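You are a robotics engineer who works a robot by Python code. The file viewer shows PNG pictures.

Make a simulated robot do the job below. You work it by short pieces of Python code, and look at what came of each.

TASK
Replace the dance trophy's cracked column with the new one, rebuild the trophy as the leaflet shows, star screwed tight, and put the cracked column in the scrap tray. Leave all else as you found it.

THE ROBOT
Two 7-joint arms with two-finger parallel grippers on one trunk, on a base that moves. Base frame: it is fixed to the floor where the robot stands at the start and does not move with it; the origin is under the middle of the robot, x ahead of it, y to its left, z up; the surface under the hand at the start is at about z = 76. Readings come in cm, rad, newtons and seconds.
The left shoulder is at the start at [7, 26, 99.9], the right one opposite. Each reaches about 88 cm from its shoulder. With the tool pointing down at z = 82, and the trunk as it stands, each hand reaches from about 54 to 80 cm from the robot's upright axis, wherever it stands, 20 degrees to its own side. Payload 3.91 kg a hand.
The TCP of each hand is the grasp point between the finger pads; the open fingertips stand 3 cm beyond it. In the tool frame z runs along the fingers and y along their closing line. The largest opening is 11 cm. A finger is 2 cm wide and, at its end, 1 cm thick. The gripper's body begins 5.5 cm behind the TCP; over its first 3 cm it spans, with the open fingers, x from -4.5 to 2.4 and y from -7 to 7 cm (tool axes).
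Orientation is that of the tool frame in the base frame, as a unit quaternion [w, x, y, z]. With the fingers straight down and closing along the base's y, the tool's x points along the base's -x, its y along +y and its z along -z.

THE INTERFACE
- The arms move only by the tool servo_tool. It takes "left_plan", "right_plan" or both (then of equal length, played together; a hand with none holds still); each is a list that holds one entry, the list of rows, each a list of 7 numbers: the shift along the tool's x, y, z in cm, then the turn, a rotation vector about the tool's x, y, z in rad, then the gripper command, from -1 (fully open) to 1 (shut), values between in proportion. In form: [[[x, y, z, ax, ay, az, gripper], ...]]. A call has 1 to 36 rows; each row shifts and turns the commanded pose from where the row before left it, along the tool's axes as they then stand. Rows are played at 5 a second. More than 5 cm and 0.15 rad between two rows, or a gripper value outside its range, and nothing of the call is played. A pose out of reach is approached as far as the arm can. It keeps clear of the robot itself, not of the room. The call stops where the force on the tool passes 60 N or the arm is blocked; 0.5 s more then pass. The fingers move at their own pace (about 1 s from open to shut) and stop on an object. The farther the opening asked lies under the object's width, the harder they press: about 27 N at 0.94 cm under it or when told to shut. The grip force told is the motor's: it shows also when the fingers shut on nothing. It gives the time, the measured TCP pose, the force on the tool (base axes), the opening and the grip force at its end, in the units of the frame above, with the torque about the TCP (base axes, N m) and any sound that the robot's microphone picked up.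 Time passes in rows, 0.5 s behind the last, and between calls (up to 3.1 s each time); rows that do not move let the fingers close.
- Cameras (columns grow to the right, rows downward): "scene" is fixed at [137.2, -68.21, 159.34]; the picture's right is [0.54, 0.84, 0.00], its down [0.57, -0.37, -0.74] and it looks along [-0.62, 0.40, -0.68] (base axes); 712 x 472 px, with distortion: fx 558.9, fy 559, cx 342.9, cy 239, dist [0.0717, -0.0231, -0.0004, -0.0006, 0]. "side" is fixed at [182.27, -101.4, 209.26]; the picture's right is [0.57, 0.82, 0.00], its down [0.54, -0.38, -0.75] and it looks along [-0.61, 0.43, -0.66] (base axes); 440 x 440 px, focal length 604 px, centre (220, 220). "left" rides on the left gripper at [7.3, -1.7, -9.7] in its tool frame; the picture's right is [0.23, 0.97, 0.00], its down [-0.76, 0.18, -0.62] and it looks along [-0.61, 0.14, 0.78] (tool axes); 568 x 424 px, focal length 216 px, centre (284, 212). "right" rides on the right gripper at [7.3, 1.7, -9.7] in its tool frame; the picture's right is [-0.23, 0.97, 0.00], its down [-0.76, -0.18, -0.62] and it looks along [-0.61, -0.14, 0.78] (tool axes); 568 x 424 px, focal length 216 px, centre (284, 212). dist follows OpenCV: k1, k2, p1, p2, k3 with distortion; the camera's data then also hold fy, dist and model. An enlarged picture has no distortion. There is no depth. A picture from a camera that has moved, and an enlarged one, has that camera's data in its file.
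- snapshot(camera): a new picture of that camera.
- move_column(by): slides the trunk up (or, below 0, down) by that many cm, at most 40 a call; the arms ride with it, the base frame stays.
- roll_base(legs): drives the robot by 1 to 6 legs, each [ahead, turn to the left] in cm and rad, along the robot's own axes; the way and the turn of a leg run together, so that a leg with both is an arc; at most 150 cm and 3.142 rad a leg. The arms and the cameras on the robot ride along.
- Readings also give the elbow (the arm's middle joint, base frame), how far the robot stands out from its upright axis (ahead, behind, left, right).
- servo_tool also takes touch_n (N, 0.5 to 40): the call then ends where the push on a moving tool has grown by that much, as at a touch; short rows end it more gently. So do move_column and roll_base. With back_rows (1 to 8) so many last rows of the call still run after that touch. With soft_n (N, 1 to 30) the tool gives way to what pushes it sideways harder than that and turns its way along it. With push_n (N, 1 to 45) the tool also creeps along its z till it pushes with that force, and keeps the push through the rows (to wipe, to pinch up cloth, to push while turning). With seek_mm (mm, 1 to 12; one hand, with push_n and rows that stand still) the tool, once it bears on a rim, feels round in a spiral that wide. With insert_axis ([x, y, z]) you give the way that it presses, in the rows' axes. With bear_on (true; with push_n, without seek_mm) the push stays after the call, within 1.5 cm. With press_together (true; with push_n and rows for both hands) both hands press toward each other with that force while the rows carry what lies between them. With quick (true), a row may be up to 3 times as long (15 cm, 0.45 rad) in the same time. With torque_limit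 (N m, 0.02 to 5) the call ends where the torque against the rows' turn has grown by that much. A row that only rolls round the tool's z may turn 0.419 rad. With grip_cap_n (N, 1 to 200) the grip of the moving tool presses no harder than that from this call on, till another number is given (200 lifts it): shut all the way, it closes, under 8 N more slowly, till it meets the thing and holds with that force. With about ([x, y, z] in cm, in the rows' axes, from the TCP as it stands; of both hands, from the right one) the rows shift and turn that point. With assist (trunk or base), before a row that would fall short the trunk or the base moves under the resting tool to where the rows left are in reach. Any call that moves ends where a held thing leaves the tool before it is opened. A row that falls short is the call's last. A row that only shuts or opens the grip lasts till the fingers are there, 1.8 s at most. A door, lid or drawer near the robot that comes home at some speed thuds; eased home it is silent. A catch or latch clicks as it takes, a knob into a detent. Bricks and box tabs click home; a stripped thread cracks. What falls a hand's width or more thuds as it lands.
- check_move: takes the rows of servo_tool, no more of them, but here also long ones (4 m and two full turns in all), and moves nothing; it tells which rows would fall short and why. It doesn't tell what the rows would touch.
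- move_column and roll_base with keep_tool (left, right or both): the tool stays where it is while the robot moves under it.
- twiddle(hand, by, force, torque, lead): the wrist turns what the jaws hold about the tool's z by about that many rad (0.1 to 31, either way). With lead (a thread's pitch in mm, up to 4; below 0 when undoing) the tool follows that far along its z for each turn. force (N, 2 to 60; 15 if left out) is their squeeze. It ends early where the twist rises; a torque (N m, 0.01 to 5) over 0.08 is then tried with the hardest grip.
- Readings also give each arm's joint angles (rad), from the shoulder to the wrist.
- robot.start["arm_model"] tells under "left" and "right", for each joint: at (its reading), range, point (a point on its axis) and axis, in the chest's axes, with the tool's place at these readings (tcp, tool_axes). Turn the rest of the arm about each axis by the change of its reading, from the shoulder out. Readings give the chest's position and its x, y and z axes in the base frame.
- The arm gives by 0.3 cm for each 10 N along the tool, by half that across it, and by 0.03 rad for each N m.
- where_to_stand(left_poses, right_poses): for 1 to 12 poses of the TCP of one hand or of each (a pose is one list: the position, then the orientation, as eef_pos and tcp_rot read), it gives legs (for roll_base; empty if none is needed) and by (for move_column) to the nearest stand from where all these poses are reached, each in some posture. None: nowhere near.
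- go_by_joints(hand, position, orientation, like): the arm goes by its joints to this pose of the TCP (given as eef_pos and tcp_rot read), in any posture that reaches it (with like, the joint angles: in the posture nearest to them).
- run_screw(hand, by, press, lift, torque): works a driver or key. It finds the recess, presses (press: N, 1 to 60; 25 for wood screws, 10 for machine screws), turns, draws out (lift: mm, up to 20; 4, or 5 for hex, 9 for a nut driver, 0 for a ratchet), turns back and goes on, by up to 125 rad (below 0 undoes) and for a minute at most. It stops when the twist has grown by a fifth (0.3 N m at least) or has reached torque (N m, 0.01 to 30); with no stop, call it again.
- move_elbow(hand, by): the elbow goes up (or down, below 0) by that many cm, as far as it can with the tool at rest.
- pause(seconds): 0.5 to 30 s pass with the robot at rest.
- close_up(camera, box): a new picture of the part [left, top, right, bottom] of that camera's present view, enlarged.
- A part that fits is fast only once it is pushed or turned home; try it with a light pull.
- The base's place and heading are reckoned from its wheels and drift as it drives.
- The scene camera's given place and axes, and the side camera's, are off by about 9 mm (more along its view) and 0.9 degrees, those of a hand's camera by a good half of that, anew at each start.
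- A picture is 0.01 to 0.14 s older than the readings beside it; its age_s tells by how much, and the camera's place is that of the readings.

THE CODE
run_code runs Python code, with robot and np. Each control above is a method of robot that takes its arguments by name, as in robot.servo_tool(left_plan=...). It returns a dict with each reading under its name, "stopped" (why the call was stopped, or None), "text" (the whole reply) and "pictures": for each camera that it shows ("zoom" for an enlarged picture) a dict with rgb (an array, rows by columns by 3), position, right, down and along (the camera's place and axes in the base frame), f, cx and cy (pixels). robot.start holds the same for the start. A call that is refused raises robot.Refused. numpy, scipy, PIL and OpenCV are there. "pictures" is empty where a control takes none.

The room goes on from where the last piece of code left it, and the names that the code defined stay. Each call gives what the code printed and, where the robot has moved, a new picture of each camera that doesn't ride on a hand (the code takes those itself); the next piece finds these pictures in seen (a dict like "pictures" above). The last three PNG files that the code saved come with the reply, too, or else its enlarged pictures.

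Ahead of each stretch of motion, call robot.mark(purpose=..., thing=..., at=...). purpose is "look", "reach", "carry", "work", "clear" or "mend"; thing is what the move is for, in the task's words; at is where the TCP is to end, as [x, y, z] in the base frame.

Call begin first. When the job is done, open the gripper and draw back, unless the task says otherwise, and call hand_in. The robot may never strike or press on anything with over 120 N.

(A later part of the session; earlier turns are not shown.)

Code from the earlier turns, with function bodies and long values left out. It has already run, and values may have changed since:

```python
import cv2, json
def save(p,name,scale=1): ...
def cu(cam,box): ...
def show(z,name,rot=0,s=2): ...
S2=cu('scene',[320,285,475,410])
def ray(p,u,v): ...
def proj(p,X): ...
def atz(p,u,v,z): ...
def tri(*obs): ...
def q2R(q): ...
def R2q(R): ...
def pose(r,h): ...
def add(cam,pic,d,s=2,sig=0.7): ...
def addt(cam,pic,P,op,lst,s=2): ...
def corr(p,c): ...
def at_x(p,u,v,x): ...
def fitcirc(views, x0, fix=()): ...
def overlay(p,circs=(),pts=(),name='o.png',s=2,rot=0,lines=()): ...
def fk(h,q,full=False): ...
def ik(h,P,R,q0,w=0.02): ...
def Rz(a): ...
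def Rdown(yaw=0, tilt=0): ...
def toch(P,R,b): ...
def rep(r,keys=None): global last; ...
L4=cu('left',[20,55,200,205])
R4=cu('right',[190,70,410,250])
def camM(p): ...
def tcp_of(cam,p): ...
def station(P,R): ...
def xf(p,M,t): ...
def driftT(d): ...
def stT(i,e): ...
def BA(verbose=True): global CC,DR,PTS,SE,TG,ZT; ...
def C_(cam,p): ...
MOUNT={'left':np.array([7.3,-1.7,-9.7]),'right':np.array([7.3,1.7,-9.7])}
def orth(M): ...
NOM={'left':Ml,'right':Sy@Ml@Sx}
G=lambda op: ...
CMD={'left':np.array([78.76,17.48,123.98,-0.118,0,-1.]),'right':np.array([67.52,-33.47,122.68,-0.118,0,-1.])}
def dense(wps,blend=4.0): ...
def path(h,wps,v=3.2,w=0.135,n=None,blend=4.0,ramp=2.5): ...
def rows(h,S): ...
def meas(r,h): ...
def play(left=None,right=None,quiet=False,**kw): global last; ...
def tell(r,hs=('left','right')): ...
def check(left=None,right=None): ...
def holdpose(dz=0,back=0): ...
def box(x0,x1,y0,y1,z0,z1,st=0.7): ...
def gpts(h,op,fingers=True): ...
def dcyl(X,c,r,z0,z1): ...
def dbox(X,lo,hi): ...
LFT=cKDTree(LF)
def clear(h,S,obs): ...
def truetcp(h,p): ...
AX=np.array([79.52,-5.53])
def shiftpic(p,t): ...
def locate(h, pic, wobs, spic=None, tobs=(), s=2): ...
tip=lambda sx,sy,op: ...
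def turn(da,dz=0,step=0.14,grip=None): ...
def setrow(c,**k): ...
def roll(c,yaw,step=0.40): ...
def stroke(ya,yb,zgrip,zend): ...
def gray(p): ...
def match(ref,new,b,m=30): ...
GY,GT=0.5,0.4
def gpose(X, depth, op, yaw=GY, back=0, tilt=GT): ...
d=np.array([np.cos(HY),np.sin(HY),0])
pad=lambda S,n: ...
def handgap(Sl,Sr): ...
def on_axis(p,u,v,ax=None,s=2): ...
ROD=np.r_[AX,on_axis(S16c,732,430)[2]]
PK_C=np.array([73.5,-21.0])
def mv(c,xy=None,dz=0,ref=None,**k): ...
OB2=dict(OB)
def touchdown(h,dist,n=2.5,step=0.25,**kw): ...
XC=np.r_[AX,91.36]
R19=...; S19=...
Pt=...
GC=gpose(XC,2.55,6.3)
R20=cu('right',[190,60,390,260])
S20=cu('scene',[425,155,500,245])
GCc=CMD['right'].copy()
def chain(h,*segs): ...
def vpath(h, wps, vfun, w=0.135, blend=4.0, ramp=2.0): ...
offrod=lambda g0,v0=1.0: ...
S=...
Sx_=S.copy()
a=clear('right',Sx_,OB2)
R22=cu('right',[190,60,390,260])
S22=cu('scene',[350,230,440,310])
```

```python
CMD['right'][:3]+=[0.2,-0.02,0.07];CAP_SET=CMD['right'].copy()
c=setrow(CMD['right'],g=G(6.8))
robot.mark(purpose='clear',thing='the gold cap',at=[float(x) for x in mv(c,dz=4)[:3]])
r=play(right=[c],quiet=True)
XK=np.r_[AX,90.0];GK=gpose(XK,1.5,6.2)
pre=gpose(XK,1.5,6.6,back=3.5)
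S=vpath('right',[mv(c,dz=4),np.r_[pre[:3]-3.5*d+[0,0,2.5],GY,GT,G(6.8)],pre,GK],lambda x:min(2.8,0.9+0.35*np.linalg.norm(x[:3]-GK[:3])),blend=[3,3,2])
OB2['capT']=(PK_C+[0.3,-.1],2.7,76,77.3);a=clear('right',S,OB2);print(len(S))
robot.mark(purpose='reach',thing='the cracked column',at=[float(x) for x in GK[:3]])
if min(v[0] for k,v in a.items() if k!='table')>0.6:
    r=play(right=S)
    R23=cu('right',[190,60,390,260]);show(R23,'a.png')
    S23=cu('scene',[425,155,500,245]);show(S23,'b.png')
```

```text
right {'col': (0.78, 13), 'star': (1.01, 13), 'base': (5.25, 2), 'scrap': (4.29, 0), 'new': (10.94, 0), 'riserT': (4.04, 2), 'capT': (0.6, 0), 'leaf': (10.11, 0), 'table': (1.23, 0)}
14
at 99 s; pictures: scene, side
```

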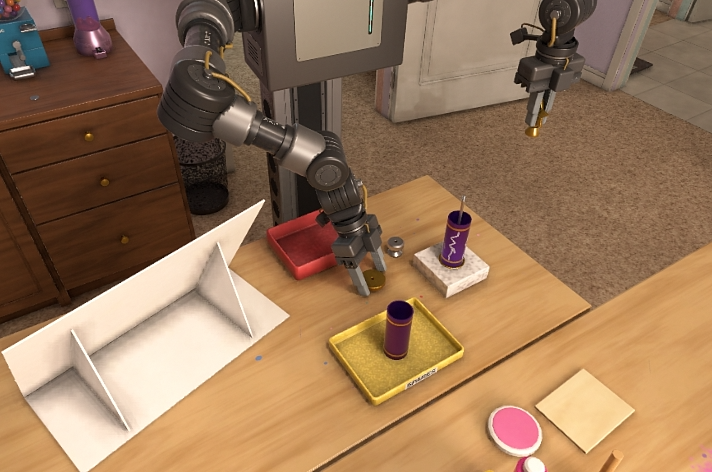

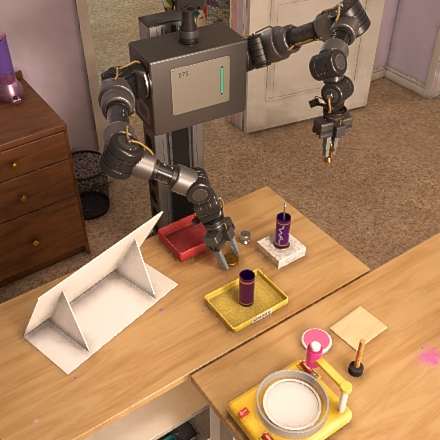

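```python
print(S[:3])
r=play(right=S)
R23=cu('right',[190,60,390,260]);show(R23,'a.png')
S23=cu('scene',[425,155,500,245]);show(S23,'b.png')
```

```text
[[ 72.83 -21.5   80.28   0.5    0.4   -0.24]
 [ 72.86 -21.28  82.6    0.5    0.4   -0.24]
 [ 73.05 -19.92  84.88   0.5    0.4   -0.24]]
t 101.8 stopped None chest z 116.58 ["right joints allow a turn about the tool's z of: [0.873, -5.76]"]
  right at [79.01 -5.69 91.39  0.51  0.4 ] err [0.   0.12 0.01] [6. 0.] F [-0.4, 0.0, -0.8] T [-0.01, 0.01, -0.01] op 6.32 0.1 q [ 1.77  0.03 -1.95  1.43 -0.95 -0.04  2.38]
at 102 s; pictures: scene, side, a.png, b.png
```

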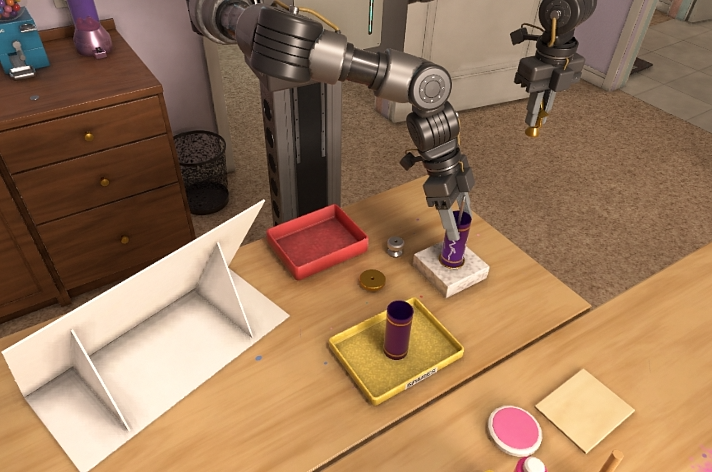

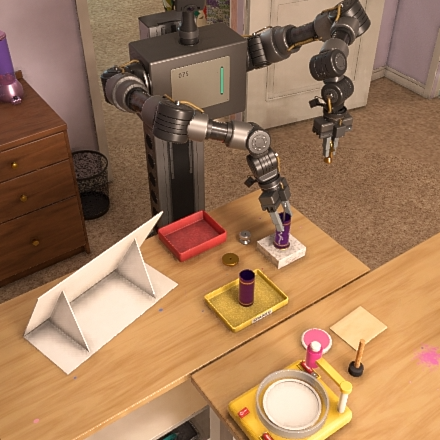

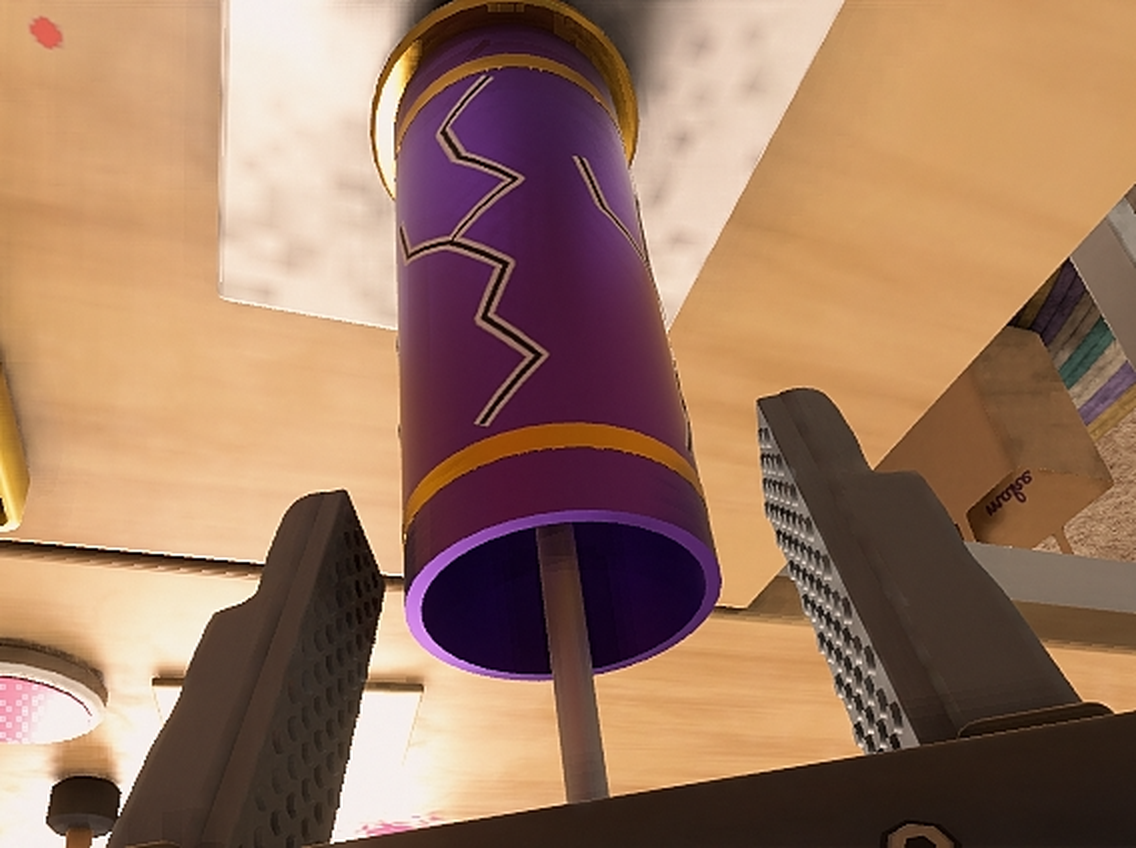

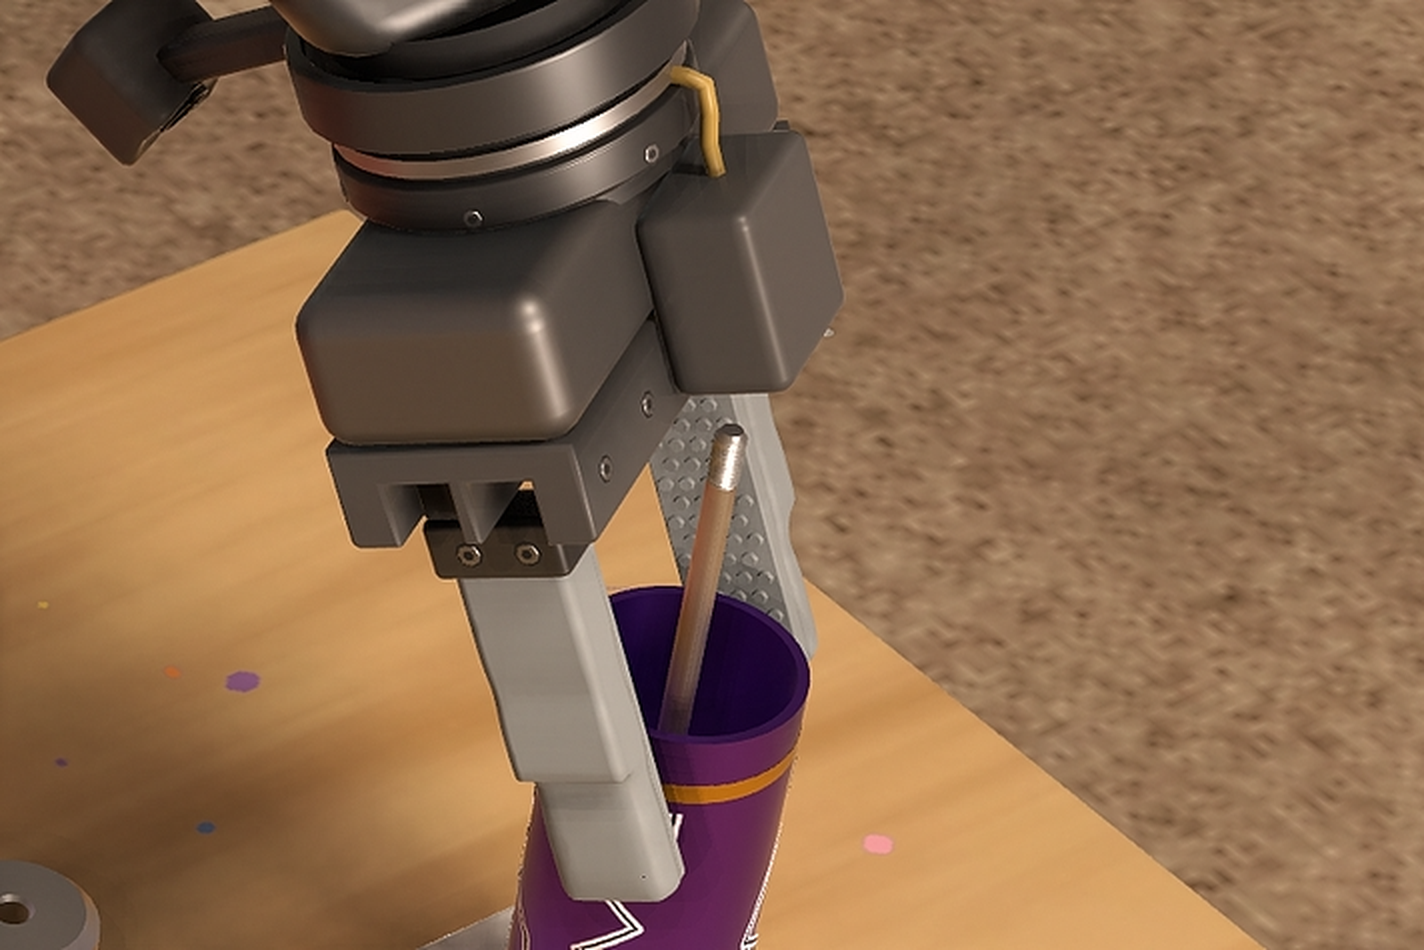

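```python
r=play(right=[setrow(CMD['right'],g=1.)]*3,grip_cap_n=16)
GKc=CMD['right'].copy()
R24=cu('right',[190,40,390,260]);S24=cu('scene',[420,185,500,285]);show(R24,'a.png')
print(tcp_of('right',R24)[0])
XS=np.array([60,-25.]);SY=0.7
kp=lambda xy,dz,yaw:setrow(gpose(np.r_[xy,90+dz],1.5,0,yaw=yaw),g=1.)
S=vpath('right',[kp(AX,18.6,GY),kp(AX+0.55*(XS-AX),16.5,0.62),kp(XS,6,SY),kp(XS,-2.4,SY)],lambda x:min(2.9,(1.0+0.45*abs(x[2]-GKc[2])) if np.hypot(*(x[:2]-GKc[:2]))<1 else 2.9),blend=[1.3,6,4])
print([ (round(float(np.hypot(*(s[:2]-GKc[:2]))),1),round(float(s[2]-GKc[2]+79.95),1)) for s in S])
Sx_=S.copy();Sx_[:,5]=G(4.5);OB3=dict(OB2);OB3.pop('col');a=clear('right',Sx_,OB3)
print(handgap([CMD['left']]*len(S),Sx_).min())
check(right=S)
```

```text
t 103.4 stopped None chest z 116.58 ["right joints allow a turn about the tool's z of: [0.873, -5.76]"]
  right at [79.03 -5.73 91.35  0.5   0.4 ] err [ 0.02  0.08 -0.03] [3. 0.] F [-0.3, -0.2, 0.9] T [0.0, -0.02, -0.01] op 4.58 14.6 q [ 1.77  0.03 -1.95  1.43 -0.95 -0.04  2.38]
[79.01 -5.74 91.41]
[(0.0, 80.4), (0.0, 81.6), (0.0, 83.6), (0.0, 86.4), (0.0, 89.2), (0.0, 91.9), (0.0, 94.7), (0.0, 97.5), (2.3, 98.2), (5.0, 97.9), (7.8, 97.5), (10.5, 97.0), (13.2, 96.3), (15.8, 95.2), (18.2, 93.8), (20.4, 92.1), (22.5, 90.3), (24.6, 88.5), (26.4, 86.4), (27.4, 83.8), (27.6, 81.0), (27.6, 78.6), (27.6, 77.5)]
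right {'star': (1.41, 0), 'base': (9.24, 0), 'scrap': (6.33, 22), 'new': (18.1, 0), 'riserT': (13.94, 22), 'capT': (13.06, 22), 'leaf': (9.55, 22), 'table': (9.93, 22)}
9.538518074407886
every row is in reach
at 103 s; pictures: scene, side, a.png
```

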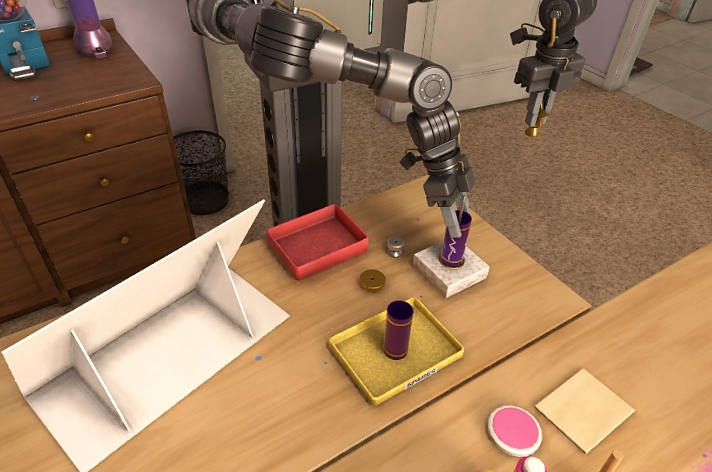

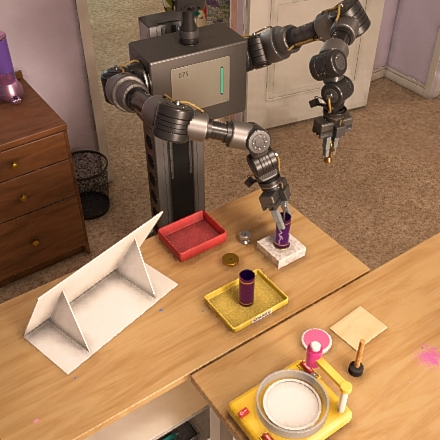

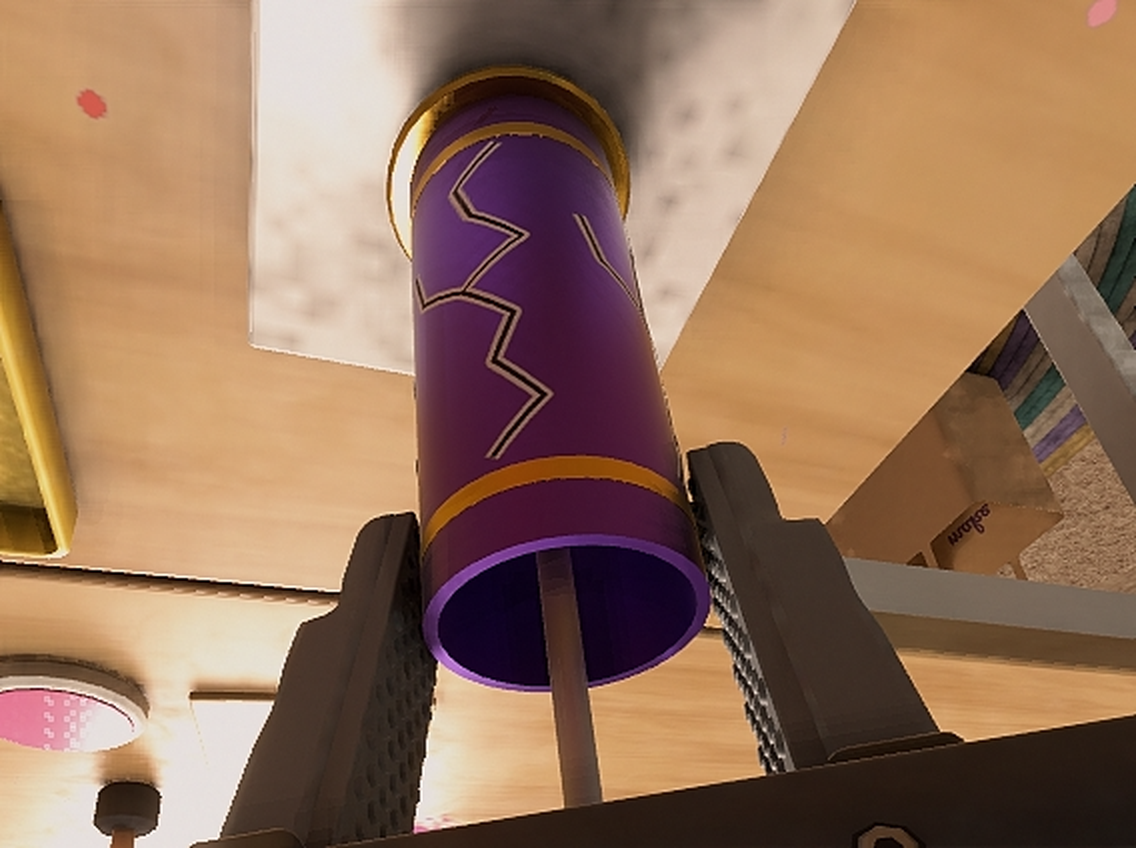

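```python
S=vpath('right',[kp(AX,19.6,GY),kp(AX+0.55*(XS-AX),17,0.62),kp(XS,6,SY),kp(XS,-2.4,SY)],lambda x:min(2.7,(1.0+0.45*abs(x[2]-GKc[2])) if np.hypot(*(x[:2]-GKc[:2]))<1 else 2.7),blend=[1.5,6,4])
print([ (round(float(np.hypot(*(s[:2]-GKc[:2]))),1),round(float(s[2]-GKc[2]+79.95),1)) for s in S][6:11])
robot.mark(purpose='carry',thing='the cracked column, to the scrap tray',at=[float(x) for x in kp(XS,-3.6,SY)[:3]])
r=play(right=S);print(r['right_elbow'])
R25=cu('right',[190,40,390,260]);show(R25,'a.png')
S25=cu('scene',[260,160,400,290]);show(S25,'b.png',0,1.5)
S25b=cu('scene',[425,180,495,280]);show(S25b,'c.png')
```

```text
[(0.0, 94.6), (0.0, 97.3), (1.2, 99.3), (3.8, 98.9), (6.5, 98.4)]
t 108.6 stopped None chest z 116.65 ["right joints allow a turn about the tool's z of: [0.698, -5.236]"]
  right at [ 59.49 -25.3   88.84   0.7    0.4 ] err [-0.06  0.08 -0.14] [-2.  2.] F [0.5, -0.2, 0.4] T [-0.02, 0.02, -0.01] op 4.58 14.6 q [ 1.72  0.74 -1.93  2.33 -0.99 -0.35  2.24]
[48.65, -54.45, 120.01]
at 109 s; pictures: scene, side, a.png, b.png, c.png
```

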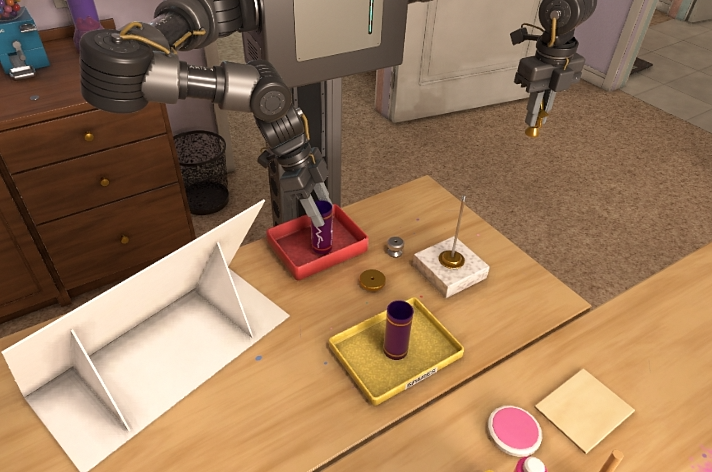

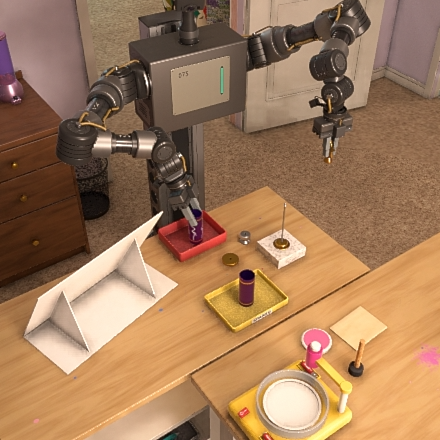

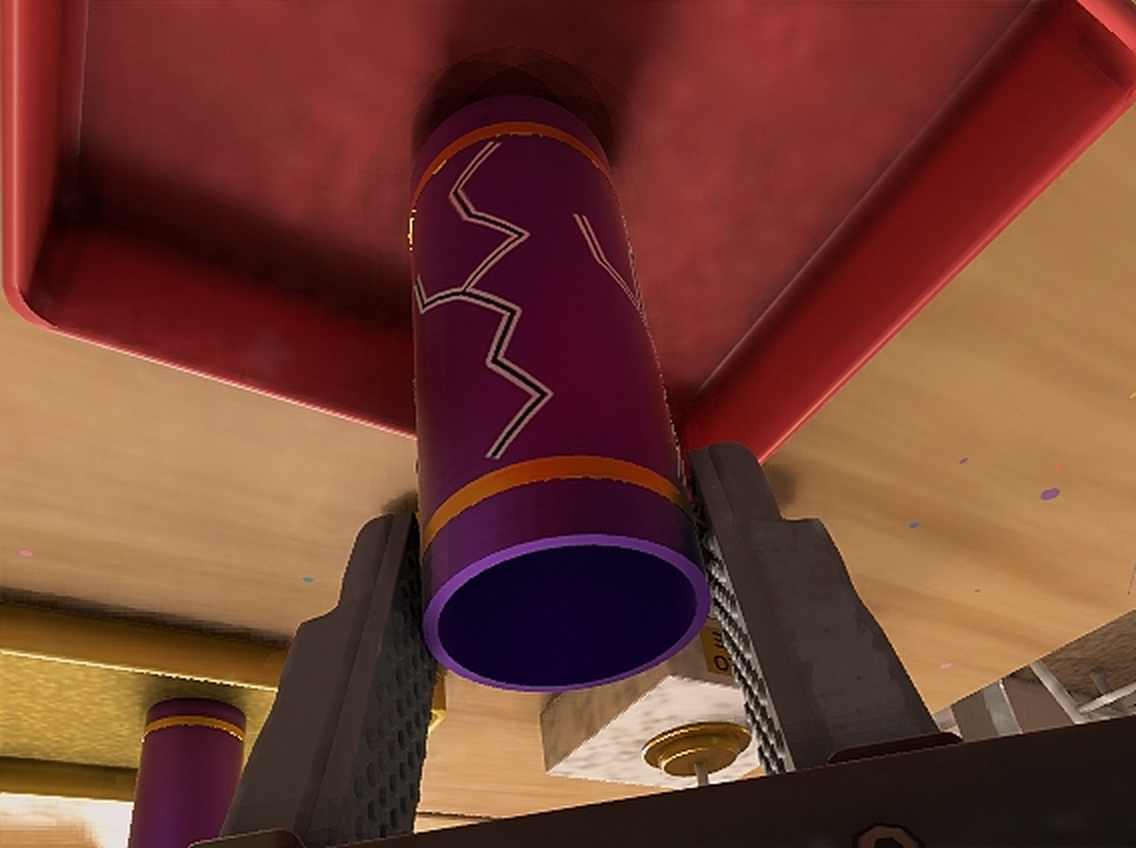

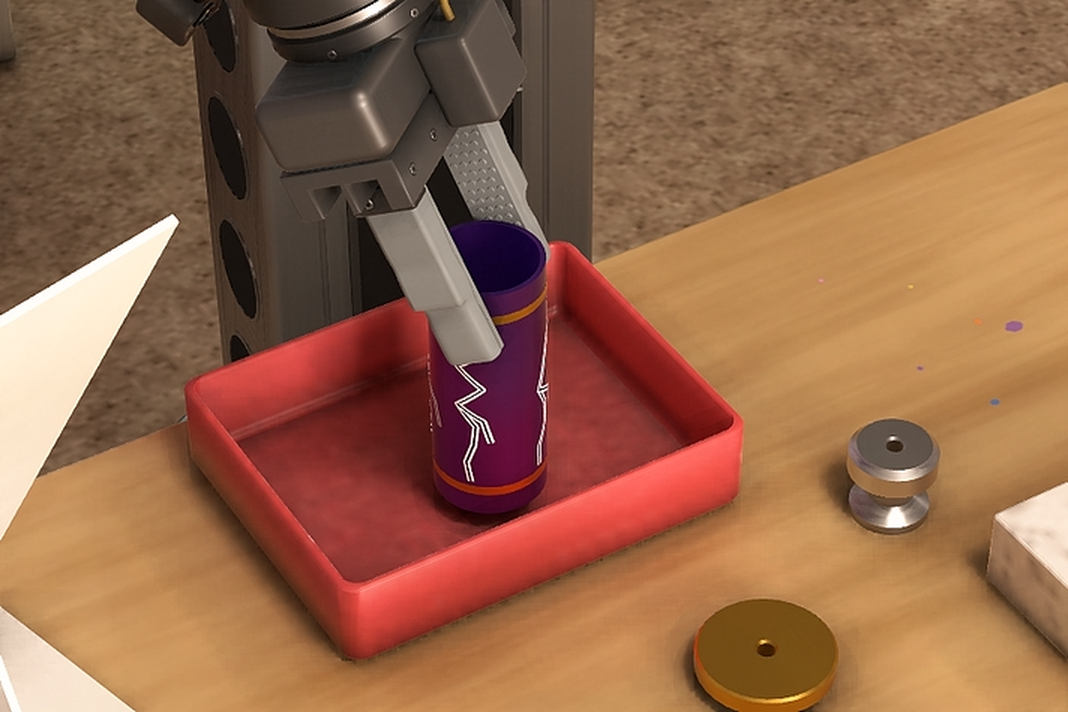

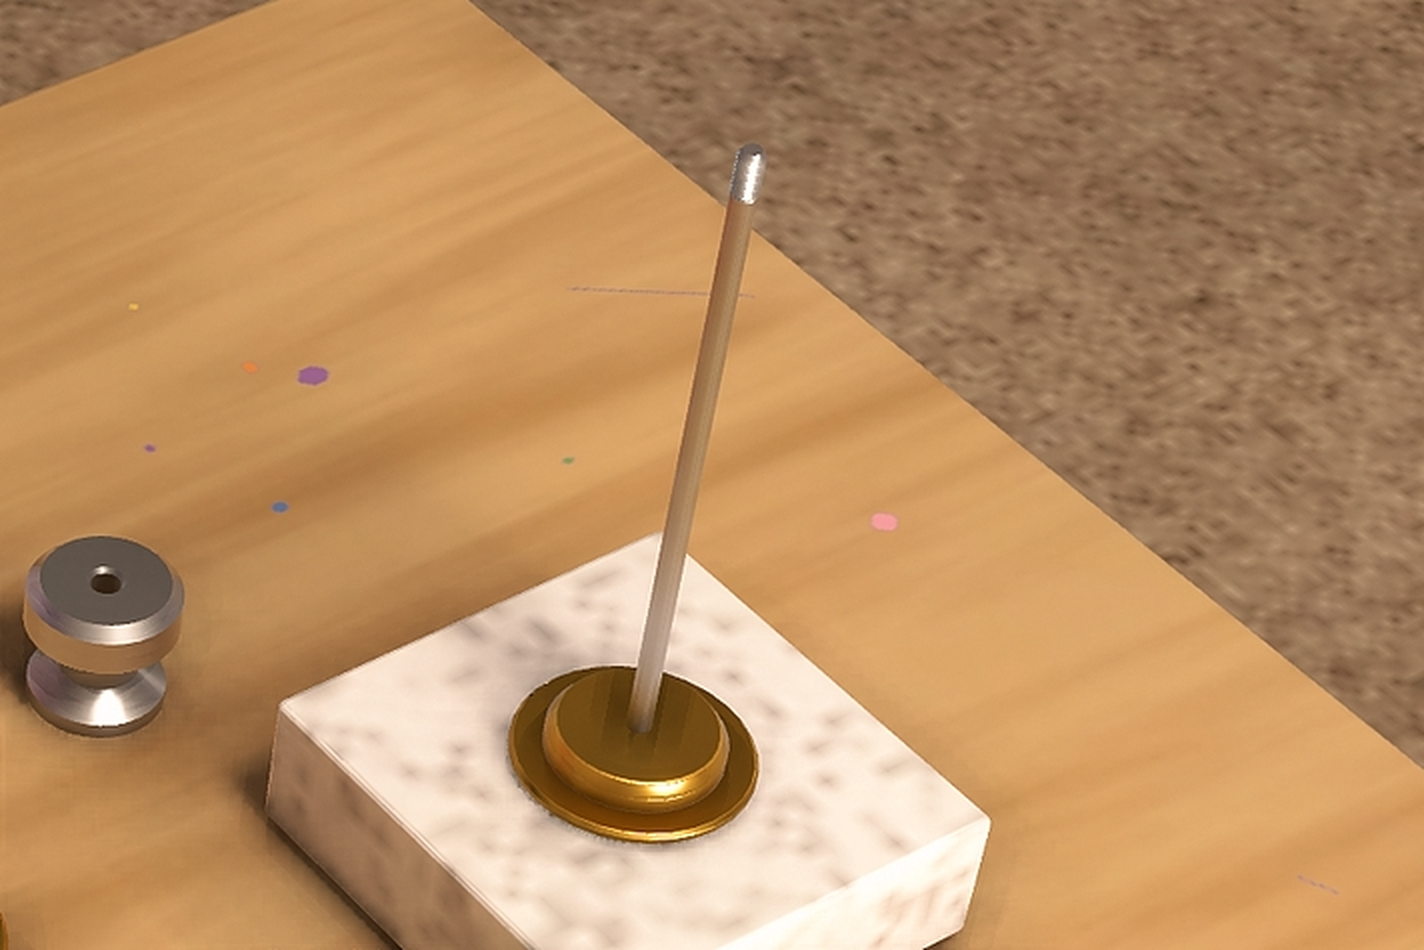

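```python
r=touchdown('right',1.9);print('descent',GKc[2]-CMD['right'][2])
nt=fitcirc([(C_('scene',S2),[(633,195),(650,150),(725,118),(800,145),(834,200),(810,250),(735,272),(665,250)],2),(C_('right',R4),[(578,768),(590,746),(615,740),(642,747),(651,766),(640,787),(615,795),(589,788)],2),(C_('left',L4),[(132,664),(150,645),(200,651),(245,683),(258,712),(225,733),(175,717),(143,690)],2)],[89.9,-27.1,87.3,2.25]);print(nt)
if r['stopped']:
    c=setrow(CMD['right'],g=G(6.6))
    robot.mark(purpose='clear',thing='the cracked column',at=[float(x) for x in mv(c,dz=5)[:3]])
    r=play(right=[c],quiet=True)
    NX=nt[0][:2];NZ=nt[0][2];NY=0.2
    GN=gpose(np.r_[NX,NZ-1.0],1.5,6.4,yaw=NY);pre=gpose(np.r_[NX,NZ-1.0],1.5,6.6,yaw=NY,back=4)
    S=vpath('right',[mv(c,dz=6.5),np.r_[pre[:3]+[-5,0,2],NY,GT,G(6.6)],pre,GN],lambda x:min(2.9,0.9+0.35*np.linalg.norm(x[:3]-GN[:3]),1.6+0.4*np.linalg.norm(x[:3]-c[:3])),blend=[2.5,3,2])
    OB3['old']=(XS,2.28,76,87.4);OB3['new']=(NX,2.28,76,NZ);a=clear('right',S,OB3);print(len(S))
    robot.mark(purpose='reach',thing='the new column',at=[float(x) for x in GN[:3]])
    if min(v[0] for k,v in a.items())>0.7:
        r=play(right=S)
        R26=cu('right',[190,40,390,260]);show(R26,'a.png')
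        S26=cu('scene',[355,265,445,370]);show(S26,'b.png')
```

```text
t 110.5 stopped stopped in row 7 (right hand): the force on the tool changed by as much as was asked; the commanded pose now lies on the row's line, as far along as the tool got chest z 116.65 ["right joints allow a turn about the tool's z of: [0.698, -5.236]", "stopped in row 7 (right hand): the force on the tool changed by as much as was asked; the commanded pose now lies on the row's line, as far along as the tool got"]
  right at [ 59.55 -25.26  87.85   0.7    0.4 ] err [-0.    0.12  0.77] [-3.  2.] F [0.0, 0.6, 0.7] T [-0.01, 0.0, 0.03] op 4.58 14.8 q [ 1.69  0.74 -1.93  2.31 -0.98 -0.38  2.22]
descent 3.5315914910043347
(array([ 89.81, -27.2 ,  87.37,   2.28]), np.float64(0.225))
right {'star': (16.28, 10), 'base': (13.77, 16), 'scrap': (5.81, 0), 'new': (0.92, 16), 'riserT': (13.61, 0), 'capT': (12.56, 0), 'old': (1.02, 0), 'leaf': (6.02, 6), 'table': (8.7, 16)}
17
t 115.3 stopped None chest z 116.99 ["right joints allow a turn about the tool's z of: [4.887, -5.411]"]
  right at [ 89.21 -27.19  87.8    0.2    0.4 ] err [-0.02  0.13  0.05] [-2. -2.] F [0.2, -0.2, -0.9] T [-0.02, 0.05, -0.02] op 6.37 0.1 q [ 1.63  0.26 -1.95  1.   -0.93  0.05  2.08]
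at 115 s; pictures: scene, side, a.png, b.png
```

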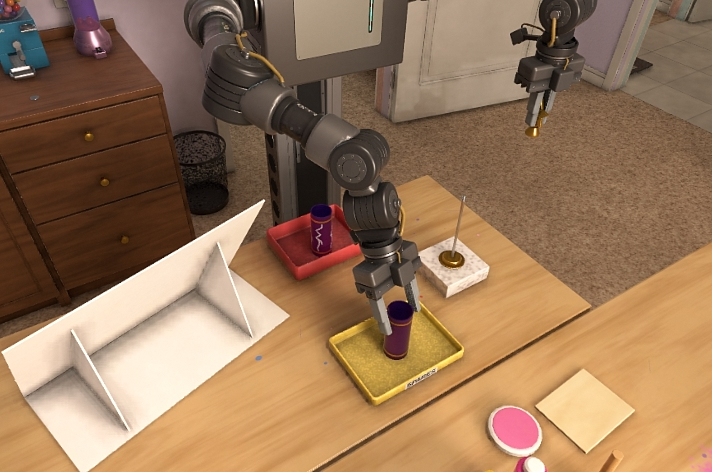

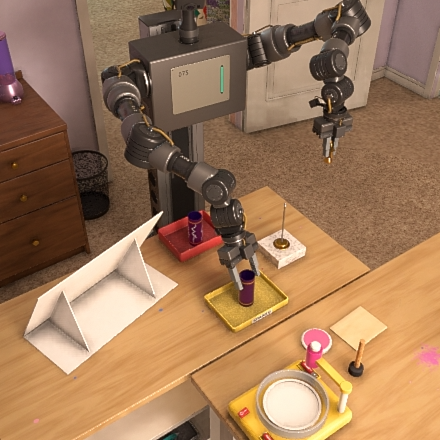

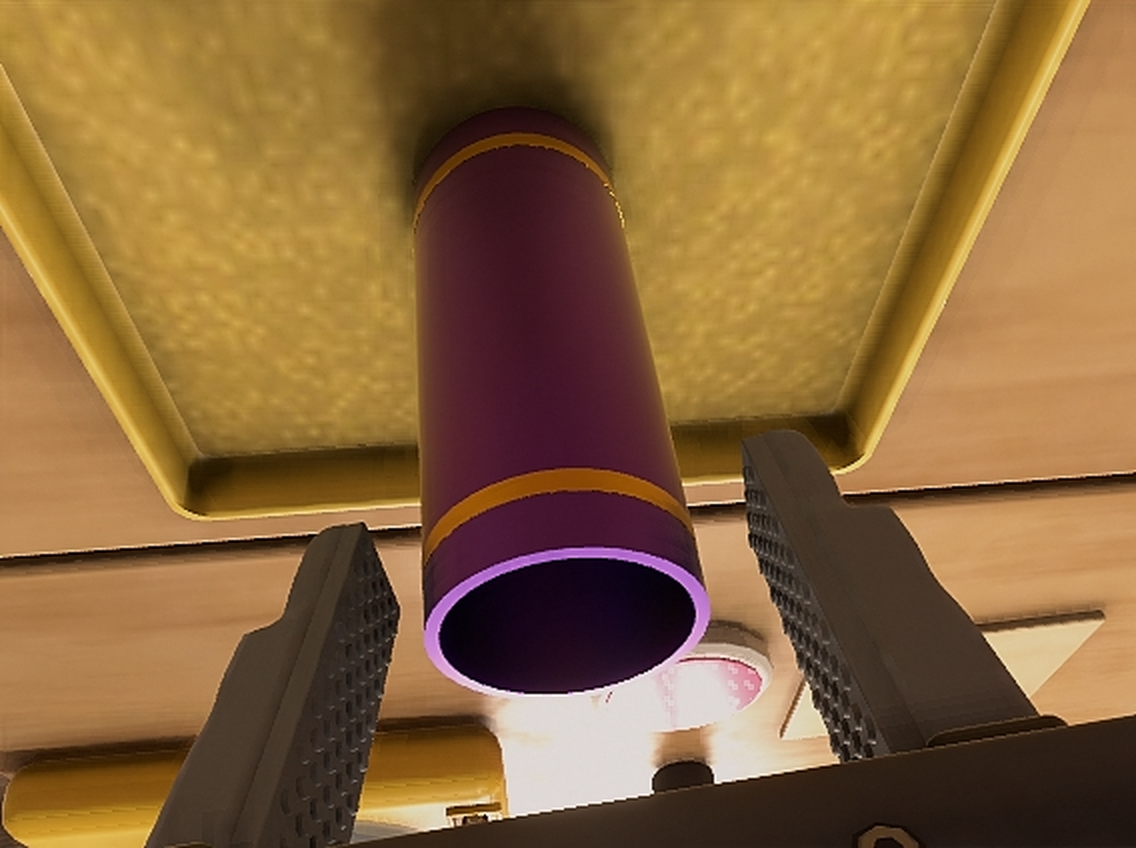

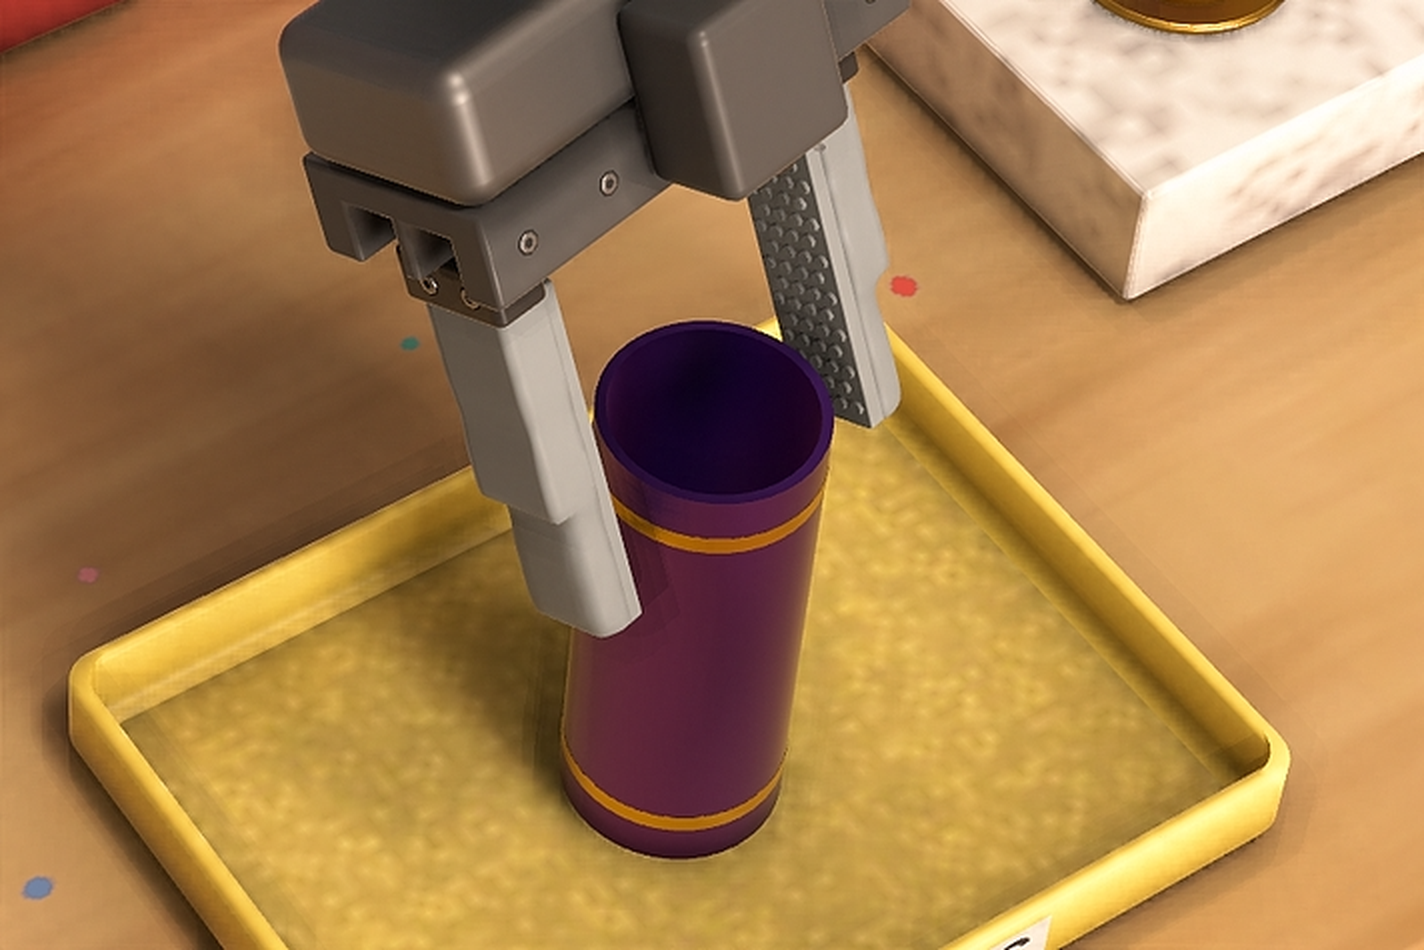

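```python
def nompic(h,p,P=np.zeros(3),R=None):
    R=Rdown(0,GT) if R is None else R
    q=dict(p);M=R@NOM[h];q['right'],q['down'],q['along']=M.T;q['position']=P+R@MOUNT[h]
    return corr(q,CC[h])
def refine_edge(p,c,arc=(0,2*np.pi),n=60,rad=4,sign=0):
    # strongest colour edge along the normal near a projected horizontal circle
    from scipy.ndimage import map_coordinates
    im=cv2.GaussianBlur(p['rgb'].astype(np.float32),(0,0),0.7);out=[]
    for t in np.linspace(*arc,n):
        f=lambda t,r:proj(p,[c[0]+r*np.cos(t),c[1]+r*np.sin(t),c[2]])
        a=f(t,c[3]);tg=f(t+.01,c[3])-a;nn=np.array([tg[1],-tg[0]]);nn/=np.linalg.norm(nn)
        if nn@(f(t,c[3]+.05)-a)<0:nn=-nn
        s=np.arange(-rad,rad+.01,.25);uv=a+s[:,None]*nn-.5
        v=np.stack([map_coordinates(im[...,k],[uv[:,1],uv[:,0]],order=1) for k in range(3)],1)
        g=np.linalg.norm(np.gradient(v,axis=0),axis=1);out.append(a+s[g.argmax()]*nn)
    return np.array(out)
old=nompic('right',R24);new=nompic('right',R26)
ot=fitcirc([(old,[(423,628),(450,581),(520,545),(595,534),(670,549),(710,595),(690,640),(620,679),(540,691),(465,677)],2)],[0.6,0,-0.4,2.28],fix=(3,))
nw=fitcirc([(new,[(425,637),(450,592),(520,557),(595,547),(670,562),(711,606),(690,649),(620,685),(540,695),(465,683)],2)],[0.6,0,-0.4,2.28],fix=(3,))
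print(ot,nw)
ob=fitcirc([(old,[(425,145),(460,110),(515,96),(560,104),(598,135)],2)],[0.6,0,ot[0][2]-11,2.28],fix=(2,3))
nb=fitcirc([(new,[(425,158),(460,122),(515,107),(560,114),(598,145)],2)],[0.6,0,nw[0][2]-11,2.28],fix=(2,3));print(ob,nb)
overlay(old,[ot[0],ob[0]],name='a.png');overlay(new,[nw[0],nb[0]],name='b.png')
```

```text
(array([ 0.75, -0.02, -0.54,  2.28]), np.float64(0.021)) (array([ 1.02, -0.05, -0.55,  2.28]), np.float64(0.075))
(array([  0.65,   0.03, -11.54,   2.28]), np.float64(0.028)) (array([  0.86,   0.  , -11.55,   2.28]), np.float64(0.03))
at 115 s; pictures: a.png, b.png
```

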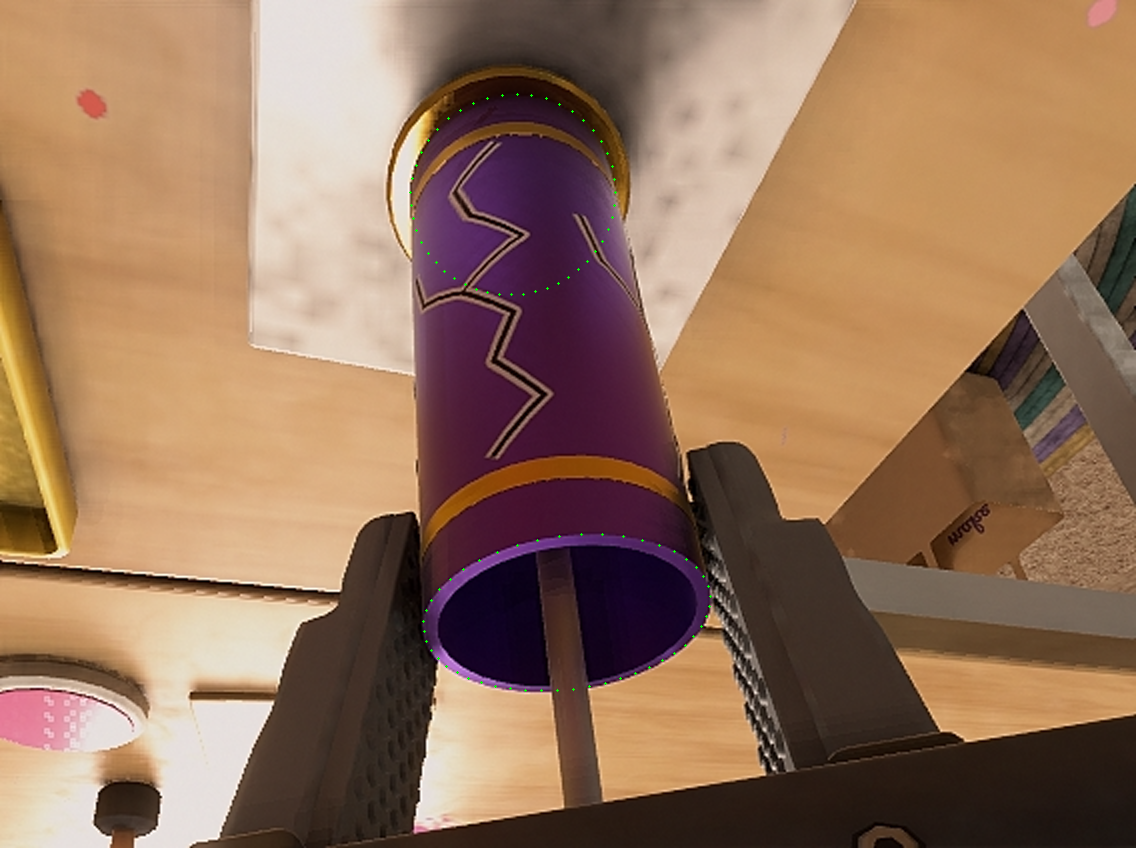

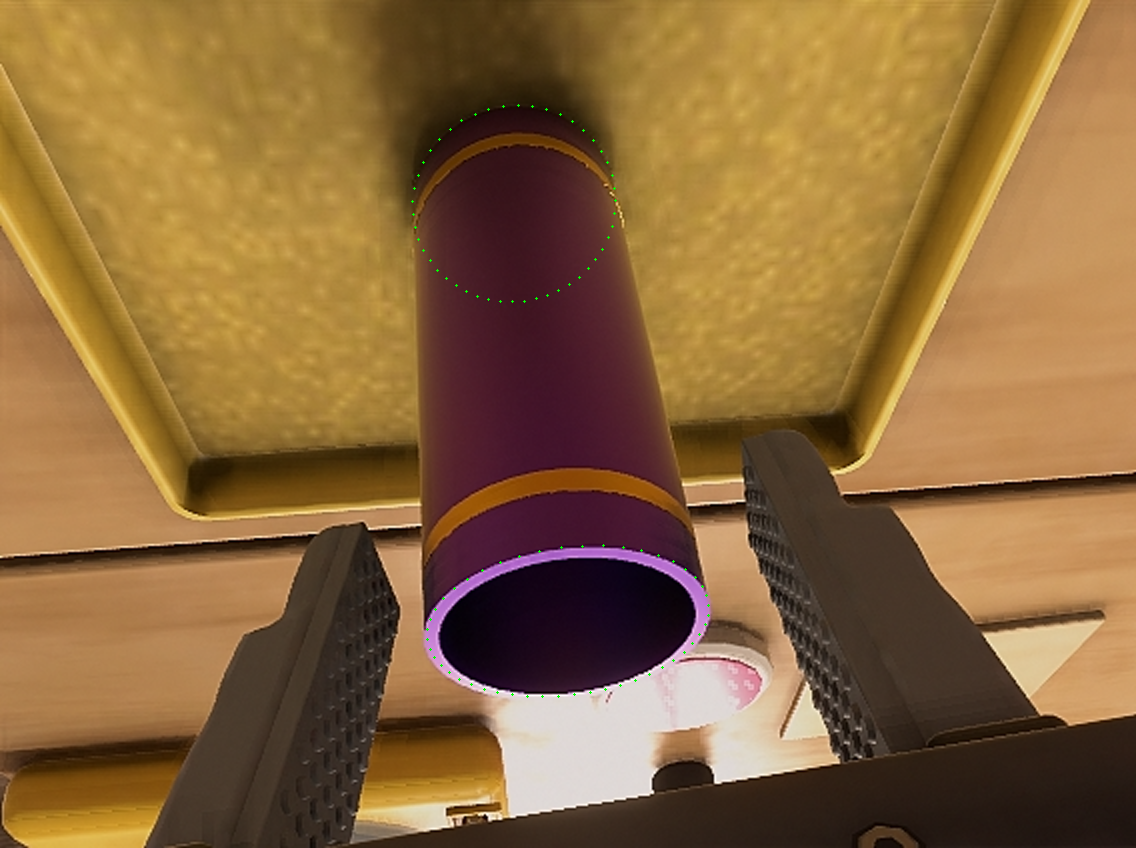

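```python
c=CMD['right'].copy();c[:2]+=0.25*np.array([np.cos(NY),np.sin(NY)])
r=play(right=[setrow(c,g=G(5.8)),setrow(c,g=1.),setrow(c,g=1.),setrow(c,g=1.)])
GNc=CMD['right'].copy()
R27=cu('right',[190,40,390,260]);show(R27,'a.png')
print(match(R24,R27,(205,220,352,345),10),match(R24,R27,(205,55,310,100),10))
```

```text
t 116.7 stopped None chest z 116.99 ["right joints allow a turn about the tool's z of: [4.887, -5.411]"]
  right at [ 89.4  -27.21  87.68   0.2    0.4 ] err [-0.08  0.06 -0.07] [-4.  1.] F [0.2, 0.4, 0.3] T [0.02, 0.01, -0.02] op 4.51 13.5 q [ 1.62  0.25 -1.95  0.99 -0.93  0.06  2.07]
(array([-0.48,  1.62], dtype=float32), 0.755368709564209) (array([-10.  ,  -2.09]), 0.377839595079422)
at 117 s; pictures: scene, side, a.png
```

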